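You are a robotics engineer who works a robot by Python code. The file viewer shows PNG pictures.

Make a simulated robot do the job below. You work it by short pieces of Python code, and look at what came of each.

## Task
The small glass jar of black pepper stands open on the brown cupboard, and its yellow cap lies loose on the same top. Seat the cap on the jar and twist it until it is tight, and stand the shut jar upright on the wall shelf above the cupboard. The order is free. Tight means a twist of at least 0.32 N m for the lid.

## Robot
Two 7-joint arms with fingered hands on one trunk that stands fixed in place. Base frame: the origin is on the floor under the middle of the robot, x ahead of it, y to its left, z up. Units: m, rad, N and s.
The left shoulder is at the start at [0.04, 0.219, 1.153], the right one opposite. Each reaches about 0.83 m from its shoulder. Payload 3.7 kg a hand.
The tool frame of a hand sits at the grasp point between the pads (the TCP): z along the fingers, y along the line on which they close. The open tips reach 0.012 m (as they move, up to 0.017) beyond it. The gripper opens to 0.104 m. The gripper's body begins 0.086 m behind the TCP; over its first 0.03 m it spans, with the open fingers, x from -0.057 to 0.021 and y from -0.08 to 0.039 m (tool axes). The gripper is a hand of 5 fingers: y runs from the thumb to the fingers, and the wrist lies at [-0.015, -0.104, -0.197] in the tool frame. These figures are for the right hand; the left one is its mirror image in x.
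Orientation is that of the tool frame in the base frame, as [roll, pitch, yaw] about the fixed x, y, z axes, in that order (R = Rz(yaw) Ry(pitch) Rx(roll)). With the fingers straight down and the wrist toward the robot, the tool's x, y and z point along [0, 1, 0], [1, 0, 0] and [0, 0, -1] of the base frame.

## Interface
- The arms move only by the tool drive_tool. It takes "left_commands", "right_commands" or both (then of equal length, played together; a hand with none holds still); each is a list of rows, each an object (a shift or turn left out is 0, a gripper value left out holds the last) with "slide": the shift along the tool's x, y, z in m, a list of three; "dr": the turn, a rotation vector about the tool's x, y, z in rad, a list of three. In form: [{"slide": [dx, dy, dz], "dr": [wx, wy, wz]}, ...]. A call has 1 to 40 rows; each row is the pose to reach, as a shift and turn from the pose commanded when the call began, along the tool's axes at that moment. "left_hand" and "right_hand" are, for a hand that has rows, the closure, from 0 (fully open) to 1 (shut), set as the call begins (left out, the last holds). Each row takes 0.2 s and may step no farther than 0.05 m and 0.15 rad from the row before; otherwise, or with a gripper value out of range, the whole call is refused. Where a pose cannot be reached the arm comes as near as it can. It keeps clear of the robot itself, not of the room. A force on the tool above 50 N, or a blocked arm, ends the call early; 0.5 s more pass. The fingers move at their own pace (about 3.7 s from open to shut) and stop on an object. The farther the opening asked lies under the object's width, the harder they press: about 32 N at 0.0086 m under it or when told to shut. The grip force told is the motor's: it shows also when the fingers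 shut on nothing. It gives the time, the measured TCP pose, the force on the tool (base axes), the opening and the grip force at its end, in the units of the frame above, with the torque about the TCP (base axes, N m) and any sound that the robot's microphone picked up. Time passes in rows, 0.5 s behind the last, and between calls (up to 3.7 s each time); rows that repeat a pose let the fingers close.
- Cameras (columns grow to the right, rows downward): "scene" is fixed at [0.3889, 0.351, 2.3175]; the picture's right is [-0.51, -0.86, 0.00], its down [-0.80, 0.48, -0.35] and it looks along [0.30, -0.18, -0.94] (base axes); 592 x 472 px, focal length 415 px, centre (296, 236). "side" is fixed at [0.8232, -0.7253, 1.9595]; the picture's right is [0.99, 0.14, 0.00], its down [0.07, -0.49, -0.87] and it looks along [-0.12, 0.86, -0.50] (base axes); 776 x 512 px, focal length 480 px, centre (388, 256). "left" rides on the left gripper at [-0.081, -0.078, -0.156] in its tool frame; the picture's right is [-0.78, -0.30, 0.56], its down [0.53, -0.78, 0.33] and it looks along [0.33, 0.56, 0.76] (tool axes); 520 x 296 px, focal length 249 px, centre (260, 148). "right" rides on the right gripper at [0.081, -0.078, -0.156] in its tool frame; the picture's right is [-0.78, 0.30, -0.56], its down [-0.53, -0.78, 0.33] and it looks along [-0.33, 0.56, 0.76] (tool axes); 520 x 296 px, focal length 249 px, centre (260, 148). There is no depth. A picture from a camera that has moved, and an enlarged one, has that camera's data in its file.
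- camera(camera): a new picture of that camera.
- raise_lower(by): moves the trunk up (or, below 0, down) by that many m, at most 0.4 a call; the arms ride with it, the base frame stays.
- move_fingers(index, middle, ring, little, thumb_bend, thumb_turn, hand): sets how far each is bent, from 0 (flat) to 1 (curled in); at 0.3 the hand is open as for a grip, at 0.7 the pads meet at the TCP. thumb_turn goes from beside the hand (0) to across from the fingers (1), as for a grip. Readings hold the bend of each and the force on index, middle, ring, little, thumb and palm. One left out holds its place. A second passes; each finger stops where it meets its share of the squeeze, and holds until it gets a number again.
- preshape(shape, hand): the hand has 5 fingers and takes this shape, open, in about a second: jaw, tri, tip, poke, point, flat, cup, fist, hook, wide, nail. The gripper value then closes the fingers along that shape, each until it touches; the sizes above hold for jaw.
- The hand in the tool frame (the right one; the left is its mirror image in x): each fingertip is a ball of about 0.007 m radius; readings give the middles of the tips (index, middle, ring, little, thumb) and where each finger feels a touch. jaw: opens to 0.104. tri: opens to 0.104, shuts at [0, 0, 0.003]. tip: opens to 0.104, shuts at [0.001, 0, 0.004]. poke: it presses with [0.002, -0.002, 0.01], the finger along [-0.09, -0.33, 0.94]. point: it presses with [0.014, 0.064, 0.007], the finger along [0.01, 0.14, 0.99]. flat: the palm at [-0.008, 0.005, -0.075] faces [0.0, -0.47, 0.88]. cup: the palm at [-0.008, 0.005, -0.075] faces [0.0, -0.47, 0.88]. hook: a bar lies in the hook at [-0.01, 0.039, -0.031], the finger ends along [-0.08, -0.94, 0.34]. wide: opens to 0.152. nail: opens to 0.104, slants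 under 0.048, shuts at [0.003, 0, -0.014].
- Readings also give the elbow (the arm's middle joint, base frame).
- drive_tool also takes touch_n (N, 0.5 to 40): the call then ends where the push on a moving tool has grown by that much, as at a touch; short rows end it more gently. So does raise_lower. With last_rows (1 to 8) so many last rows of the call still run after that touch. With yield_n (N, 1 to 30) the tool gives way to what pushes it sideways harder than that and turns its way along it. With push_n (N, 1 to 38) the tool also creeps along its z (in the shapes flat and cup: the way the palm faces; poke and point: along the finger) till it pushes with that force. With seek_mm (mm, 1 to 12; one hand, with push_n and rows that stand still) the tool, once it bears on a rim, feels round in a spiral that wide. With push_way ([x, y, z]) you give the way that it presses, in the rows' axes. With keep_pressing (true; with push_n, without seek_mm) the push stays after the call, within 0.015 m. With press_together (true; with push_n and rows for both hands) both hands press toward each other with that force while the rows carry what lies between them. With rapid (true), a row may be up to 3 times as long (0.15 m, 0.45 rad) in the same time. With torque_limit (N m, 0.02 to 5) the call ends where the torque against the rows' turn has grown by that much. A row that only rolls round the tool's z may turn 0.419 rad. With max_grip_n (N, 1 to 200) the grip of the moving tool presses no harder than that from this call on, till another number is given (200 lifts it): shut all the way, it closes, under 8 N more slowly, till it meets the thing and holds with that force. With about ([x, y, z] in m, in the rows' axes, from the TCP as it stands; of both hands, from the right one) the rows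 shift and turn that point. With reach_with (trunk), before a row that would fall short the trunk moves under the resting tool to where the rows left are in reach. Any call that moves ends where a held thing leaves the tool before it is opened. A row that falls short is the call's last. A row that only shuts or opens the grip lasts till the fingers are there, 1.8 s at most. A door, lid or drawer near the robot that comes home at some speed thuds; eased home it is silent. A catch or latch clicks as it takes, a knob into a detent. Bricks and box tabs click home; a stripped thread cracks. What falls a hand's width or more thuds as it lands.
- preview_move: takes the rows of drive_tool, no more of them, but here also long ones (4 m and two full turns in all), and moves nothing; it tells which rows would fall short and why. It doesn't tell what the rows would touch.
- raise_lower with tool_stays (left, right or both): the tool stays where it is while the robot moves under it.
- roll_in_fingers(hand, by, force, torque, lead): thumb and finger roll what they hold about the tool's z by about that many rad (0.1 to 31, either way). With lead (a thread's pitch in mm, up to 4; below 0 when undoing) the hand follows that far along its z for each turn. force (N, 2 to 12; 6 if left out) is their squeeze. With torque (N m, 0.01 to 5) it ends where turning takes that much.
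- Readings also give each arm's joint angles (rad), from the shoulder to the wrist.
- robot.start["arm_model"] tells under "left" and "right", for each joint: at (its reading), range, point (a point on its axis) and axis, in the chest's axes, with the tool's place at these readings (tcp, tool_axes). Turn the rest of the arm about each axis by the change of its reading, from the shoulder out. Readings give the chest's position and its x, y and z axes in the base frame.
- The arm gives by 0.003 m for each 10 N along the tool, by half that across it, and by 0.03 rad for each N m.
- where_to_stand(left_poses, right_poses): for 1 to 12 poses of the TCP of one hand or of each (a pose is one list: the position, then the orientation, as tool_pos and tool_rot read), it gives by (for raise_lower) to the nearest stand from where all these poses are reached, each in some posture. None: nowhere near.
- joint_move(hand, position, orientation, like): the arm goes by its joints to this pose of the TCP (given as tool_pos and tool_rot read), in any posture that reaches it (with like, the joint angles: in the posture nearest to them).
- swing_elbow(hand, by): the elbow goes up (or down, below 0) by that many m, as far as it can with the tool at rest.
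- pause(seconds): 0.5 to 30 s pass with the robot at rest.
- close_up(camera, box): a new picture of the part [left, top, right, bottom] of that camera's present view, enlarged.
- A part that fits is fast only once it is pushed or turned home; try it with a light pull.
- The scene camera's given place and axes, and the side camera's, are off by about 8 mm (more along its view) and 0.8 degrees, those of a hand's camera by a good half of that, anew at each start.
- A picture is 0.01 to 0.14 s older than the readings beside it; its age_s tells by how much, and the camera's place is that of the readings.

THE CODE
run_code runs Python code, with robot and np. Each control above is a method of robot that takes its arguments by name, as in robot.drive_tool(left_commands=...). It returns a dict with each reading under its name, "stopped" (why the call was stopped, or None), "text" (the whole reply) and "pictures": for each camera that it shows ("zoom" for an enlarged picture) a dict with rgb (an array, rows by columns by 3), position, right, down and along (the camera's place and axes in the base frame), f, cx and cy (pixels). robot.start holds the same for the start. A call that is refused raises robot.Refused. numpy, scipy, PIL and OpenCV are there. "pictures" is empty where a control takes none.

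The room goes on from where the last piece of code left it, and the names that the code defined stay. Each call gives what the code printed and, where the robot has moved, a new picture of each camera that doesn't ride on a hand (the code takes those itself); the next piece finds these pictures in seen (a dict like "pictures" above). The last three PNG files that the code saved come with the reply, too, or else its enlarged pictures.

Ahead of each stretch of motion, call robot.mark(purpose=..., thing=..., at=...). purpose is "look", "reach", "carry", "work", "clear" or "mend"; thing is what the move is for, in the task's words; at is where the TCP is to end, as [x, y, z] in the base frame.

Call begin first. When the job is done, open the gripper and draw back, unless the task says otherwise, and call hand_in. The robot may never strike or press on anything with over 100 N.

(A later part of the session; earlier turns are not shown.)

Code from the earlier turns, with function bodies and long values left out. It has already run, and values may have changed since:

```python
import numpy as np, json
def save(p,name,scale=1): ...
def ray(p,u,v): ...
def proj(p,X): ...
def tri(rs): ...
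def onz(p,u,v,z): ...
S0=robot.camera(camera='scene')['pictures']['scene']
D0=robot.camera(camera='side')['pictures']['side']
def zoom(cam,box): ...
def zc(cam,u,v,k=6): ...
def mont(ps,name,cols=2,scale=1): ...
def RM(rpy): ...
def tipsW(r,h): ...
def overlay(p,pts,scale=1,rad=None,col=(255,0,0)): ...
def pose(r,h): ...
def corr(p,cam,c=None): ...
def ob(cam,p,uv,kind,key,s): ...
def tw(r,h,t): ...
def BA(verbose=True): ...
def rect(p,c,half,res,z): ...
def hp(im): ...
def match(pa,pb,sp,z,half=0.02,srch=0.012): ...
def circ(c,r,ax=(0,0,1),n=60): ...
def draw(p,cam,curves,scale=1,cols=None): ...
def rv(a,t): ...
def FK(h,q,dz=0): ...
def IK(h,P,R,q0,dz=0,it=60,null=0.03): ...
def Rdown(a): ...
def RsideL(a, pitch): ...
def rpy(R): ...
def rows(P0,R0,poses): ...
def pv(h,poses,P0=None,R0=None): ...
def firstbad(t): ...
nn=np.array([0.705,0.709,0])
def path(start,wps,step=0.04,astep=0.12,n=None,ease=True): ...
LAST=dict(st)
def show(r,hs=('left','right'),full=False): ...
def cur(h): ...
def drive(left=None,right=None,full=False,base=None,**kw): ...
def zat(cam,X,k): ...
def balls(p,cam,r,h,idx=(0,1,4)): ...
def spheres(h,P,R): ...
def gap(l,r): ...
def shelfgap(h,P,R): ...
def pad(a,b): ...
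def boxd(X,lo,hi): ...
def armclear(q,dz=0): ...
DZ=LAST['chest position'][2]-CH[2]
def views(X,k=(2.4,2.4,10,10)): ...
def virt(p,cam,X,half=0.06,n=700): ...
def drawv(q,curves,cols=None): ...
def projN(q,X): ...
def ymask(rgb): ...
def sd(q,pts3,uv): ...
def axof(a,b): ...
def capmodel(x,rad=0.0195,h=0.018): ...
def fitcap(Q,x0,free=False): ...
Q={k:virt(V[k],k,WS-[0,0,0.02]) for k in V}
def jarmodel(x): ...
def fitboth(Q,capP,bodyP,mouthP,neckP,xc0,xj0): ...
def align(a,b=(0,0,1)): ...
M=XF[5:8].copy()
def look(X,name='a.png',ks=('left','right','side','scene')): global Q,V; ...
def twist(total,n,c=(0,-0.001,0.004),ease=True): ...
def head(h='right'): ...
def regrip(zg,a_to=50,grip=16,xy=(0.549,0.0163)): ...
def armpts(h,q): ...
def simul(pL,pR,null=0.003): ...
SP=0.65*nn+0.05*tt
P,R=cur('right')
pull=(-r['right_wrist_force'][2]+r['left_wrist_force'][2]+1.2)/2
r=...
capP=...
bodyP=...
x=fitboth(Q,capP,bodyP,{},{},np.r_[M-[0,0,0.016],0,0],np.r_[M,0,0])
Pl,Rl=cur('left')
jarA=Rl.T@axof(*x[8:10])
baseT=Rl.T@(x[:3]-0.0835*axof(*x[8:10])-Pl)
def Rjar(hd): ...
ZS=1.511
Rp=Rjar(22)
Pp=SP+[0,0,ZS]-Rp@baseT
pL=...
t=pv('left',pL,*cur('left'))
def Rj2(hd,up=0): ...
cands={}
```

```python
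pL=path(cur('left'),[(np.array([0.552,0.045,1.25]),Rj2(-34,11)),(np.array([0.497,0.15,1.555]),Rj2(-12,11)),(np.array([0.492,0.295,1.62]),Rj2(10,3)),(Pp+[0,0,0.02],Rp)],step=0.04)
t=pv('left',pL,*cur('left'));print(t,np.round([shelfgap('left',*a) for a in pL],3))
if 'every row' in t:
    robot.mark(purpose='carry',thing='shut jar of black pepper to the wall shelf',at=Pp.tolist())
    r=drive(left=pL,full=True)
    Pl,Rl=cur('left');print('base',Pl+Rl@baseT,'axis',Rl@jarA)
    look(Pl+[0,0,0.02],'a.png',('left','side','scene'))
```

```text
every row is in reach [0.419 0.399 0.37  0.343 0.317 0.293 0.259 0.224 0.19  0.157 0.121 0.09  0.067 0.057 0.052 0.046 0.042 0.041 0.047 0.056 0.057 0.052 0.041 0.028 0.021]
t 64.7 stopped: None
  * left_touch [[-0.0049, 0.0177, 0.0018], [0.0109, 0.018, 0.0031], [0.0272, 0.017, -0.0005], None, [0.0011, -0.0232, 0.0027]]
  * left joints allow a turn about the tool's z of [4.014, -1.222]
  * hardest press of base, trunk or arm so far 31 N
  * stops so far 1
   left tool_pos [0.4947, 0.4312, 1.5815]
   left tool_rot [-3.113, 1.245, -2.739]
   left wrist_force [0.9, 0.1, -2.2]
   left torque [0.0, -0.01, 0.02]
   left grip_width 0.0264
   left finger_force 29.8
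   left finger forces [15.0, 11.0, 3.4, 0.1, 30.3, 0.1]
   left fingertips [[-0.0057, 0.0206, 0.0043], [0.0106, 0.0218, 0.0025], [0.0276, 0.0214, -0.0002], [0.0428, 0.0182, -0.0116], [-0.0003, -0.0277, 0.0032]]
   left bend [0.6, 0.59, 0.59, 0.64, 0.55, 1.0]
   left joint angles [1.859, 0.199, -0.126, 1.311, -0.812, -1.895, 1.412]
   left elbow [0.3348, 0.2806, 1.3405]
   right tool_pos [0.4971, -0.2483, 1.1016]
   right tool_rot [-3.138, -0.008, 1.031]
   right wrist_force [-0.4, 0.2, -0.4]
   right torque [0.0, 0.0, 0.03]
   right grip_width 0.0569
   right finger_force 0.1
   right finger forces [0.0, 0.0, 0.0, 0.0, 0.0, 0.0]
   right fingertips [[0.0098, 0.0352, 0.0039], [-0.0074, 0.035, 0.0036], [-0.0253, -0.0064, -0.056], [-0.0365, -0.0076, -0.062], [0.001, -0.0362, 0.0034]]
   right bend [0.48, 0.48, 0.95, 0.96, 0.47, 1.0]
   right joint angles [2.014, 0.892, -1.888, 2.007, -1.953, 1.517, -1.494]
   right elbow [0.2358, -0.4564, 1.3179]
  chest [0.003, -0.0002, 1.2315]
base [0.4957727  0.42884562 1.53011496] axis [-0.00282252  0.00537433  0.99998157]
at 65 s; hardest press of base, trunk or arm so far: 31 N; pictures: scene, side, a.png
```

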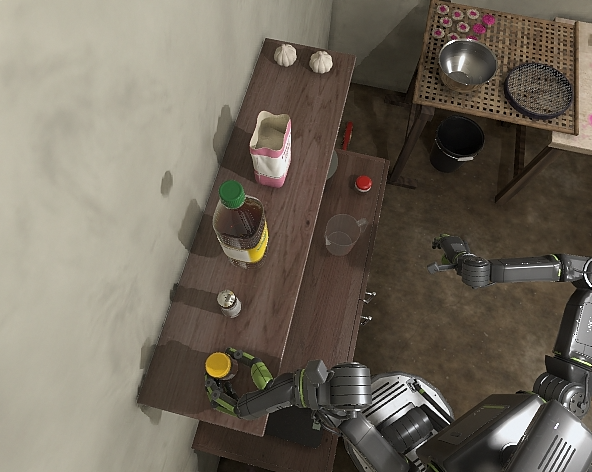

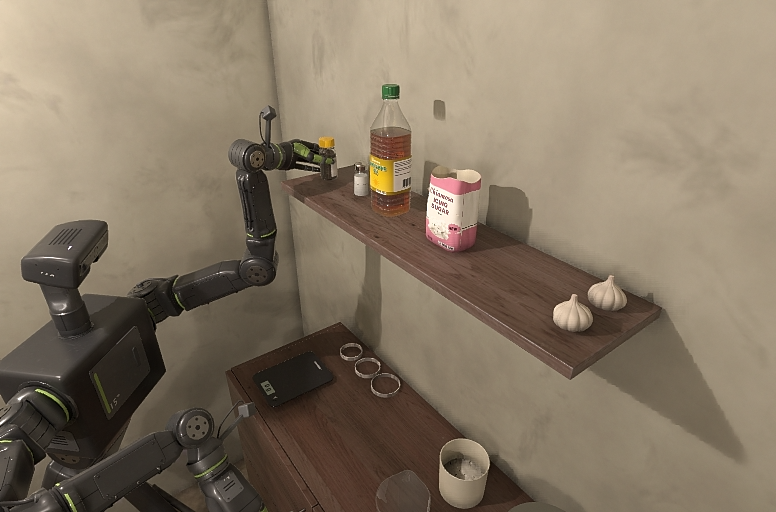

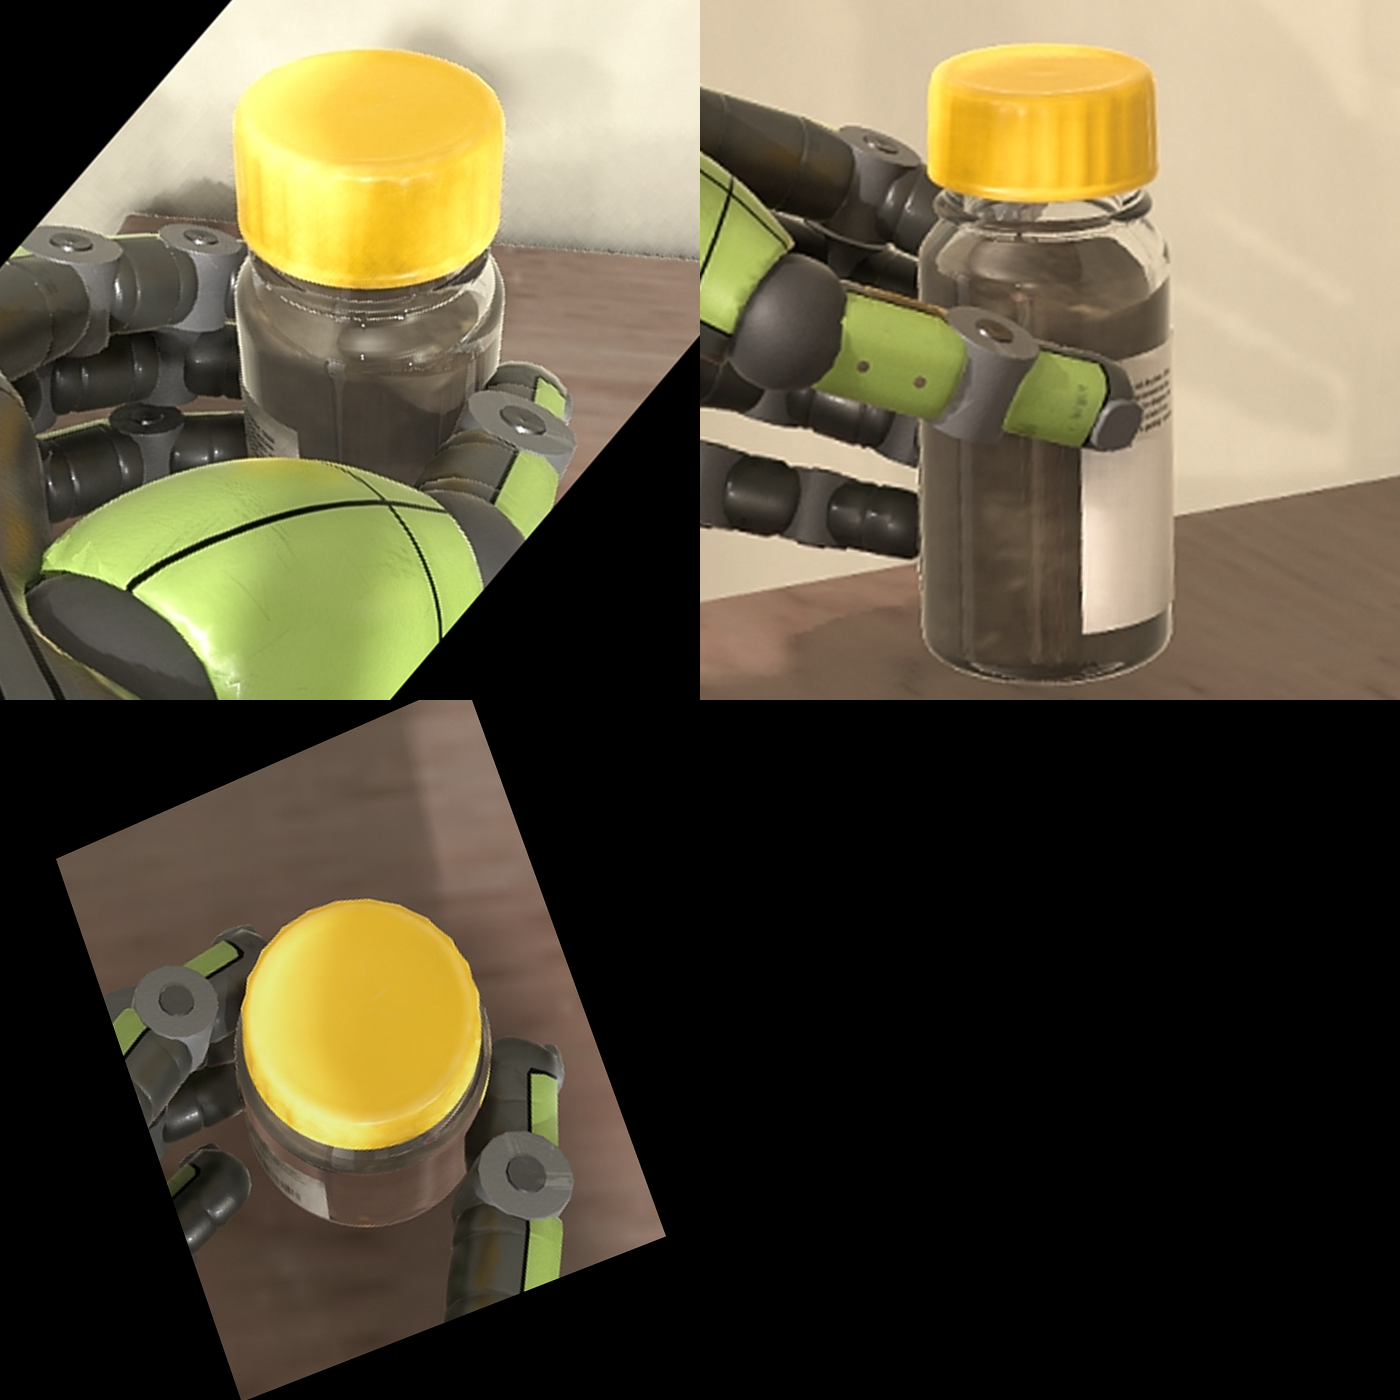

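```python
P,R=cur('left')
ds=[0.004,0.008,0.012,0.0145]+list(np.arange(0.016,0.031,0.0015))
r=drive(left=[(P-[0,0,d],R) for d in ds],touch_n=2.5,full=True)
Pl,Rl=cur('left');print('base',Pl+Rl@baseT,'axis',Rl@jarA)
look(Pl+[0,0,0.015],'a.png',('left','side'));save(zat('side',Pl-[0.05,0.03,0.02],5),'b.png',1.3)
```

```text
t 66.9 stopped: stopped in row 9 (left hand): the force on the tool changed by as much as was asked; the commanded pose now lies on the row's line, as far along as the tool got
  * left_touch [[-0.0056, 0.0176, 0.0019], [0.0102, 0.0179, 0.004], [0.0277, 0.0163, 0.0003], None, [-0.0011, -0.0229, 0.003]]
  * left joints allow a turn about the tool's z of [4.887, -1.745]
  * hardest press of base, trunk or arm so far 31 N
  * stops so far 1
  * stopped in row 9 (left hand) the force on the tool changed by as much as was asked; the commanded pose now lies on the row's line, as far along as the tool got
   left tool_pos [0.4946, 0.431, 1.5637]
   left tool_rot [-3.119, 1.245, -2.743]
   left wrist_force [0.0, 0.5, 0.4]
   left torque [0.01, 0.02, -0.02]
   left grip_width 0.0277
   left finger_force 30.1
   left finger forces [15.7, 10.0, 3.3, 0.0, 29.6, 0.0]
   left fingertips [[-0.0057, 0.0206, 0.0043], [0.01, 0.0227, 0.0026], [0.027, 0.0217, 0.0], [0.0428, 0.0182, -0.0116], [-0.0012, -0.026, 0.0034]]
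   left bend [0.59, 0.59, 0.59, 0.64, 0.55, 1.0]
   left joint angles [1.796, 0.208, -0.117, 1.391, -0.813, -1.911, 1.398]
   left elbow [0.3385, 0.2824, 1.324]
   right tool_pos [0.4971, -0.2485, 1.1015]
   right tool_rot [-3.138, -0.008, 1.031]
   right wrist_force [-0.3, -1.0, 0.0]
   right torque [0.01, -0.01, -0.01]
   right grip_width 0.0569
   right finger_force 0.1
   right finger forces [0.0, 0.0, 0.0, 0.0, 0.0, 0.0]
   right fingertips [[0.0098, 0.0352, 0.0039], [-0.0074, 0.035, 0.0036], [-0.0253, -0.0064, -0.056], [-0.0365, -0.0076, -0.062], [0.001, -0.0362, 0.0034]]
   right bend [0.48, 0.48, 0.95, 0.96, 0.47, 1.0]
   right joint angles [2.014, 0.892, -1.888, 2.005, -1.953, 1.517, -1.494]
   right elbow [0.2358, -0.4564, 1.3179]
  chest [0.0027, -0.0005, 1.2315]
base [0.4956381  0.42873827 1.51231009] axis [-0.00208121  0.00360189  0.99999135]
at 67 s; hardest press of base, trunk or arm so far: 31 N; pictures: scene, side, a.png, b.png
```

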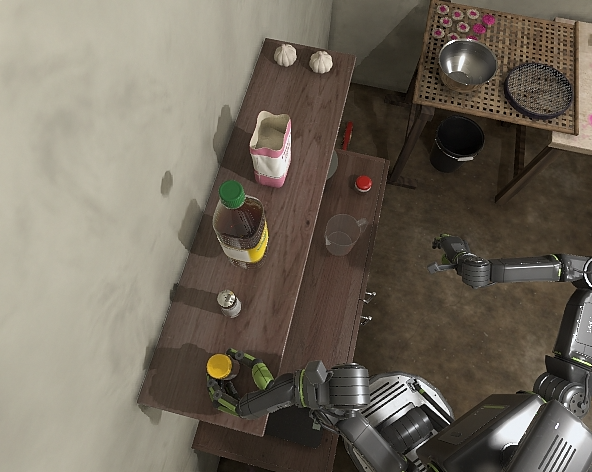

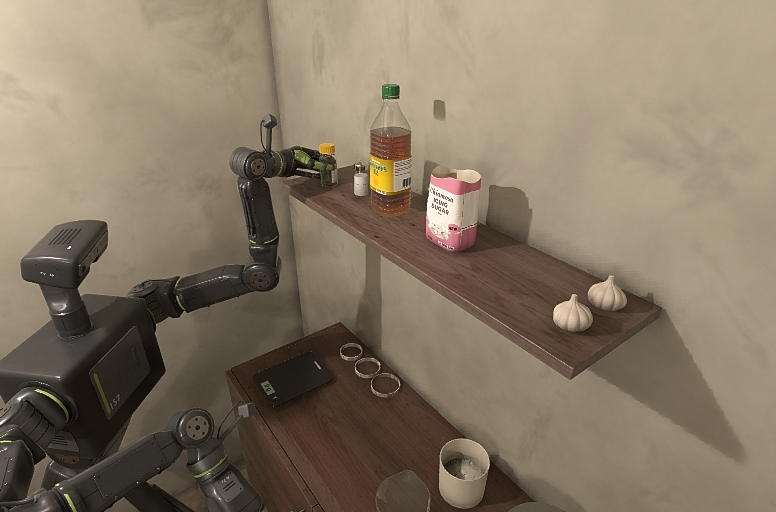

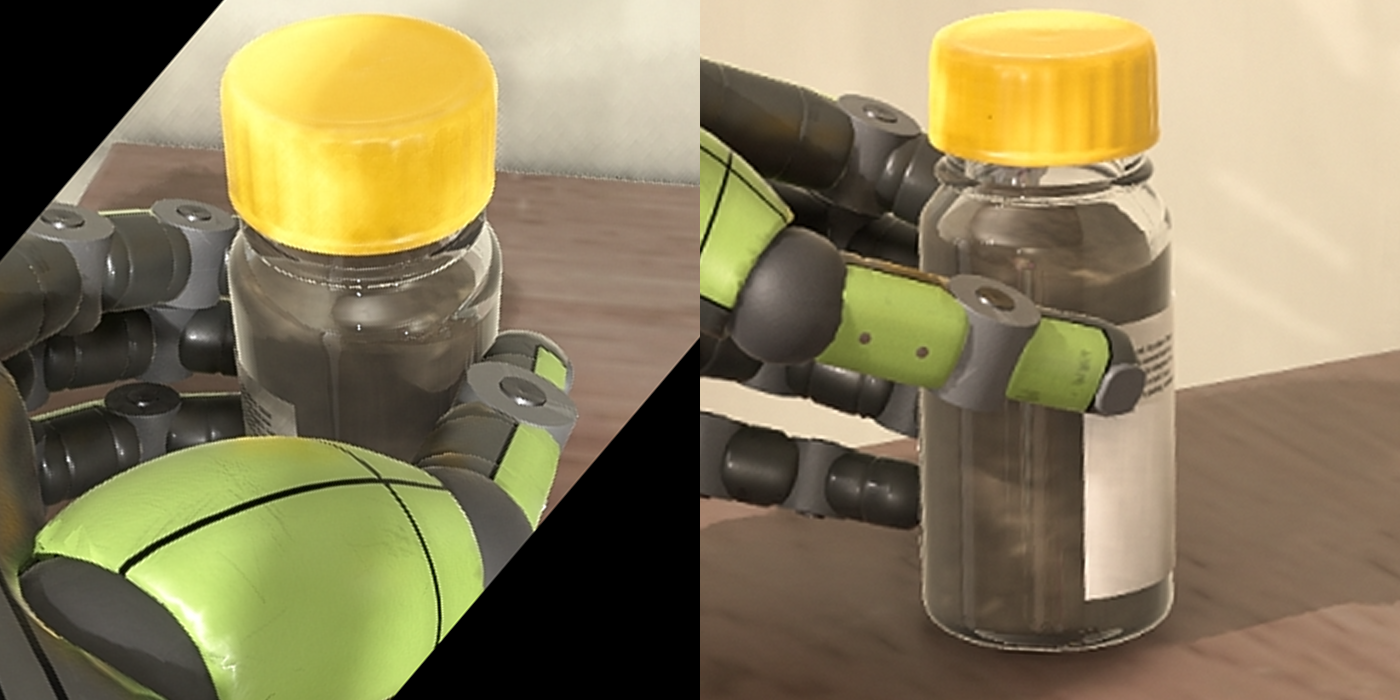

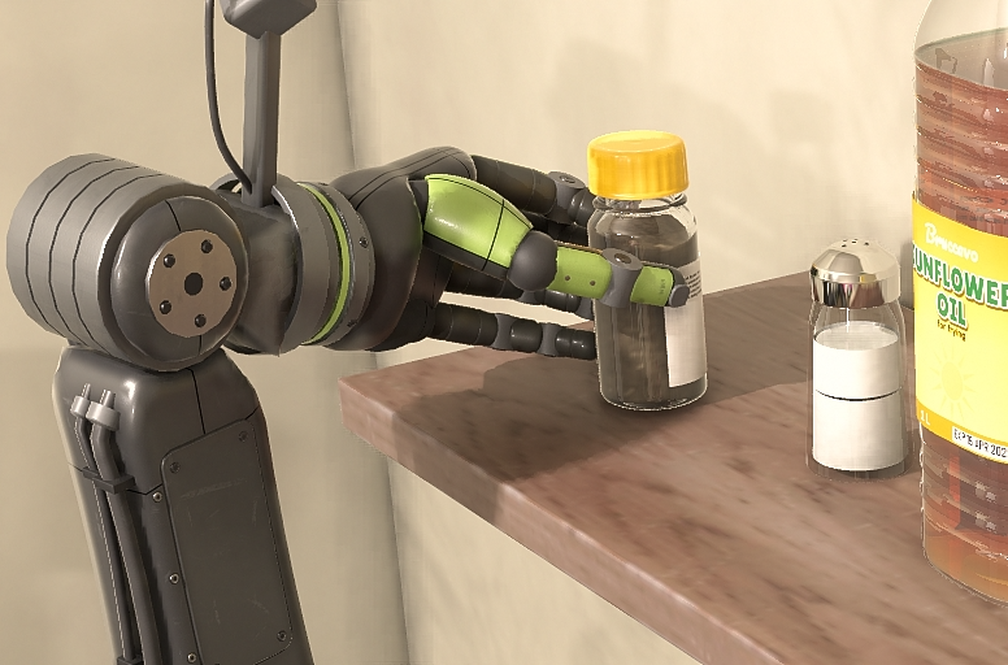

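```python
P,R=cur('left');a_=np.array([np.cos(np.radians(22)),np.sin(np.radians(22)),0])
pB=path(cur('left'),[(P-a_*0.06+[0,0,0.02],R),(P-a_*0.10-nn*0.06+[0,0,0.045],RsideL(22,8))],step=0.025)
t=pv('left',pB,P,R);print(t,np.round([shelfgap('left',*a) for a in pB],3))
if 'every row' in t:
    robot.mark(purpose='clear',thing='shut jar on the wall shelf',at=pB[-1][0].tolist())
    r=drive(left=[cur('left')]*2+pB,left_hand=0.0,full=True)
    Xj=Pl+Rl@baseT
    a=zat('side',Xj+[0,0,0.04],5);b=zat('scene',Xj,3);c=zoom('side',[220,310,540,512])
    mont([a,b],'a.png');save(c,'b.png',1.3)
    S1=robot.camera(camera='scene')['pictures']['scene'];D1=robot.camera(camera='side')['pictures']['side']
    df=lambda A,B:{'rgb':np.clip(np.abs(A['rgb'].astype(int)-B['rgb'].astype(int))*4,0,255).astype(np.uint8)}
    mont([df(S0,S1),df(D0,D1)],'c.png')
```

```text
every row is in reach [0.005 0.01  0.018 0.024 0.03  0.035 0.045 0.054 0.06 ]
t 71.6 stopped: None
  * left joints allow a turn about the tool's z of [4.538, -0.698]
  * hardest press of base, trunk or arm so far 31 N
  * stops so far 1
   left tool_pos [0.3578, 0.3517, 1.6089]
   left tool_rot [3.138, 1.429, -2.76]
   left wrist_force [0.4, 0.7, 0.5]
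   left torque [-0.01, 0.03, -0.02]
   left grip_width 0.0957
   left finger_force 0.1
   left finger forces [0.0, 0.1, 0.1, 0.1, 0.0, 0.0]
   left fingertips [[-0.0055, 0.0588, 0.0028], [0.0107, 0.0592, 0.0037], [0.0273, 0.059, 0.0007], [0.0417, 0.0562, -0.0188], [0.0001, -0.0602, 0.0006]]
   left bend [0.31, 0.3, 0.3, 0.31, 0.34, 0.97]
   left joint angles [1.913, -0.01, -0.108, 1.723, -1.147, -2.012, 1.087]
   left elbow [0.3324, 0.2152, 1.3566]
   right tool_pos [0.497, -0.2488, 1.1015]
   right tool_rot [-3.138, -0.008, 1.031]
   right wrist_force [0.3, 0.3, 0.4]
   right torque [-0.02, -0.01, -0.01]
   right grip_width 0.0569
   right finger_force 0.1
   right finger forces [0.1, 0.0, 0.1, 0.1, 0.0, 0.0]
   right fingertips [[0.0098, 0.0352, 0.0039], [-0.0074, 0.035, 0.0036], [-0.0253, -0.0064, -0.056], [-0.0365, -0.0076, -0.062], [0.001, -0.0362, 0.0034]]
   right bend [0.48, 0.48, 0.95, 0.96, 0.47, 1.0]
   right joint angles [2.016, 0.892, -1.888, 2.004, -1.951, 1.517, -1.496]
   right elbow [0.2323, -0.4552, 1.3156]
  chest [0.003, -0.0009, 1.2314]
at 75 s; hardest press of base, trunk or arm so far: 31 N; pictures: scene, side, a.png, b.png, c.png
```

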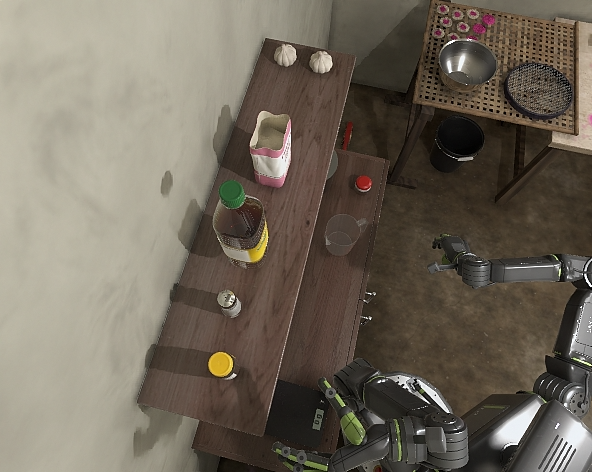

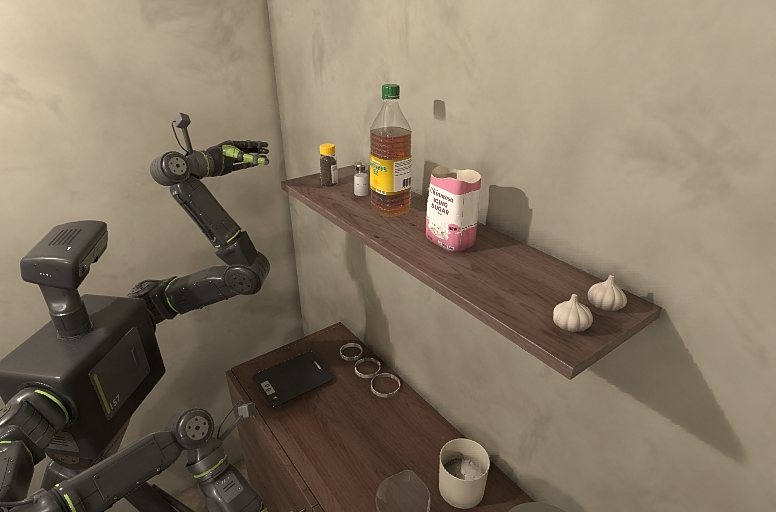

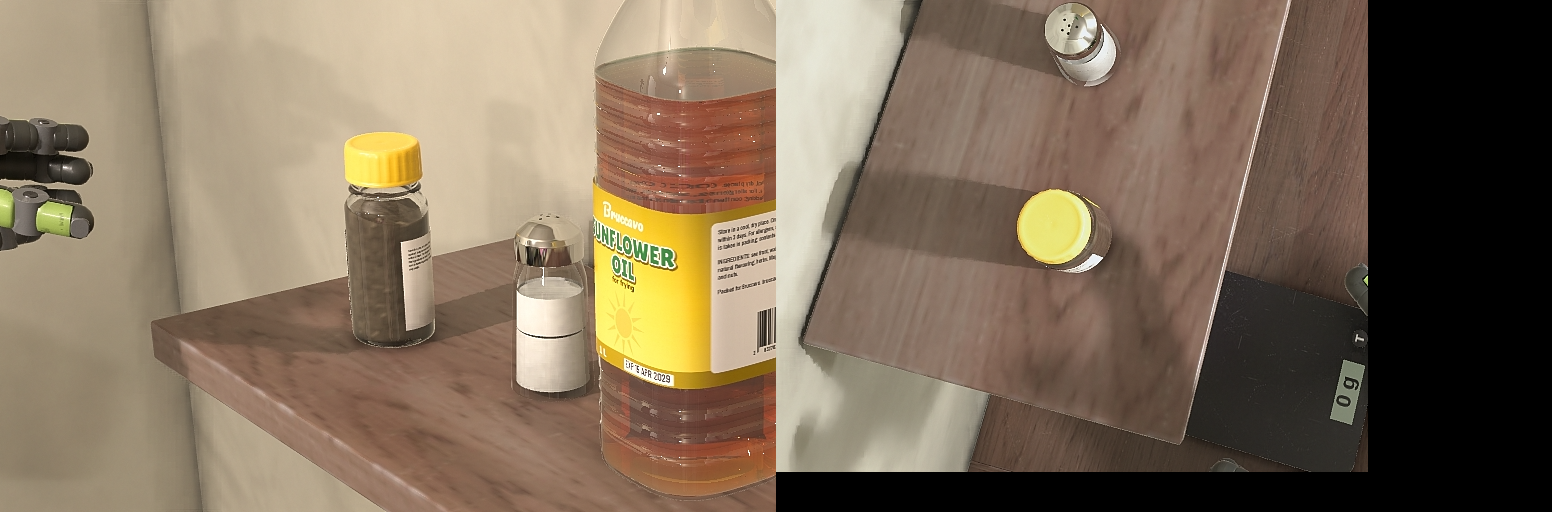

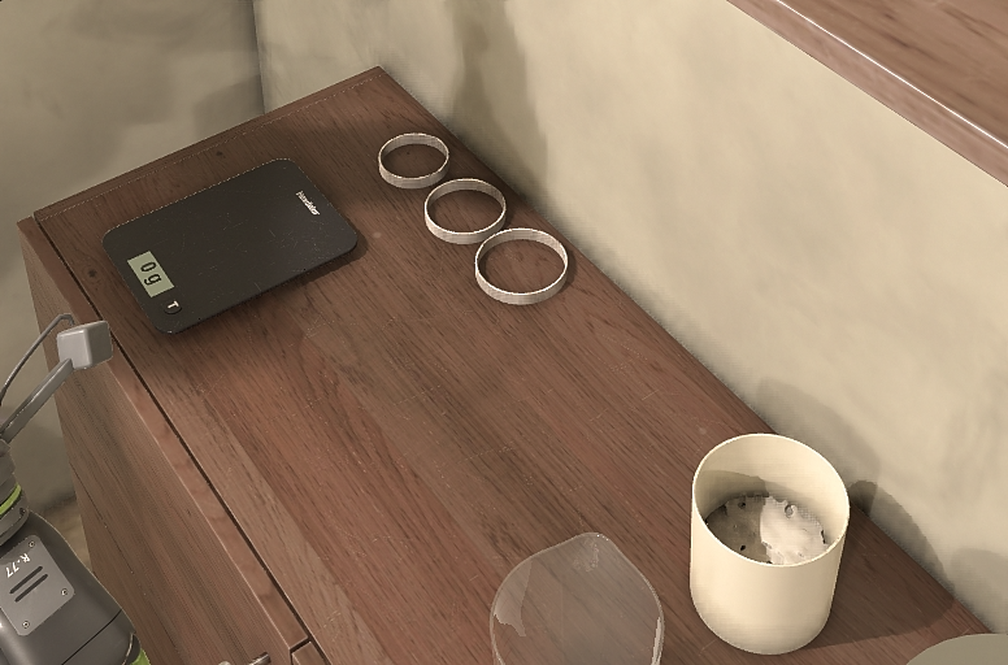

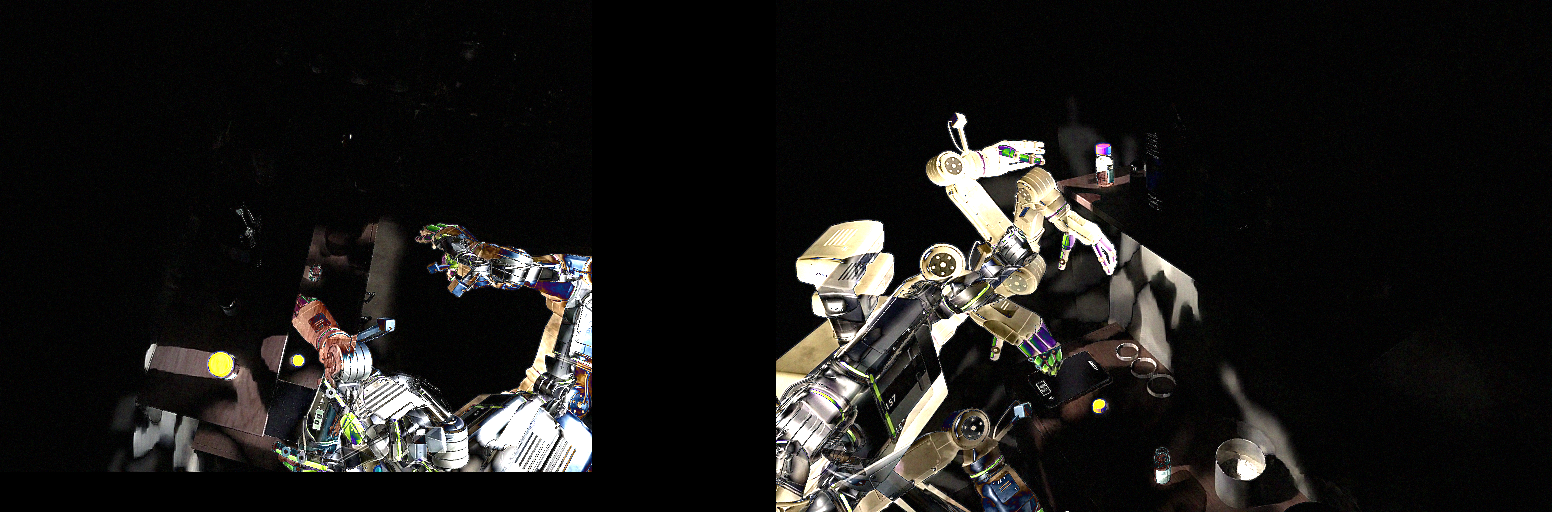

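Request:
hand_in()

```text
Handed in.
```

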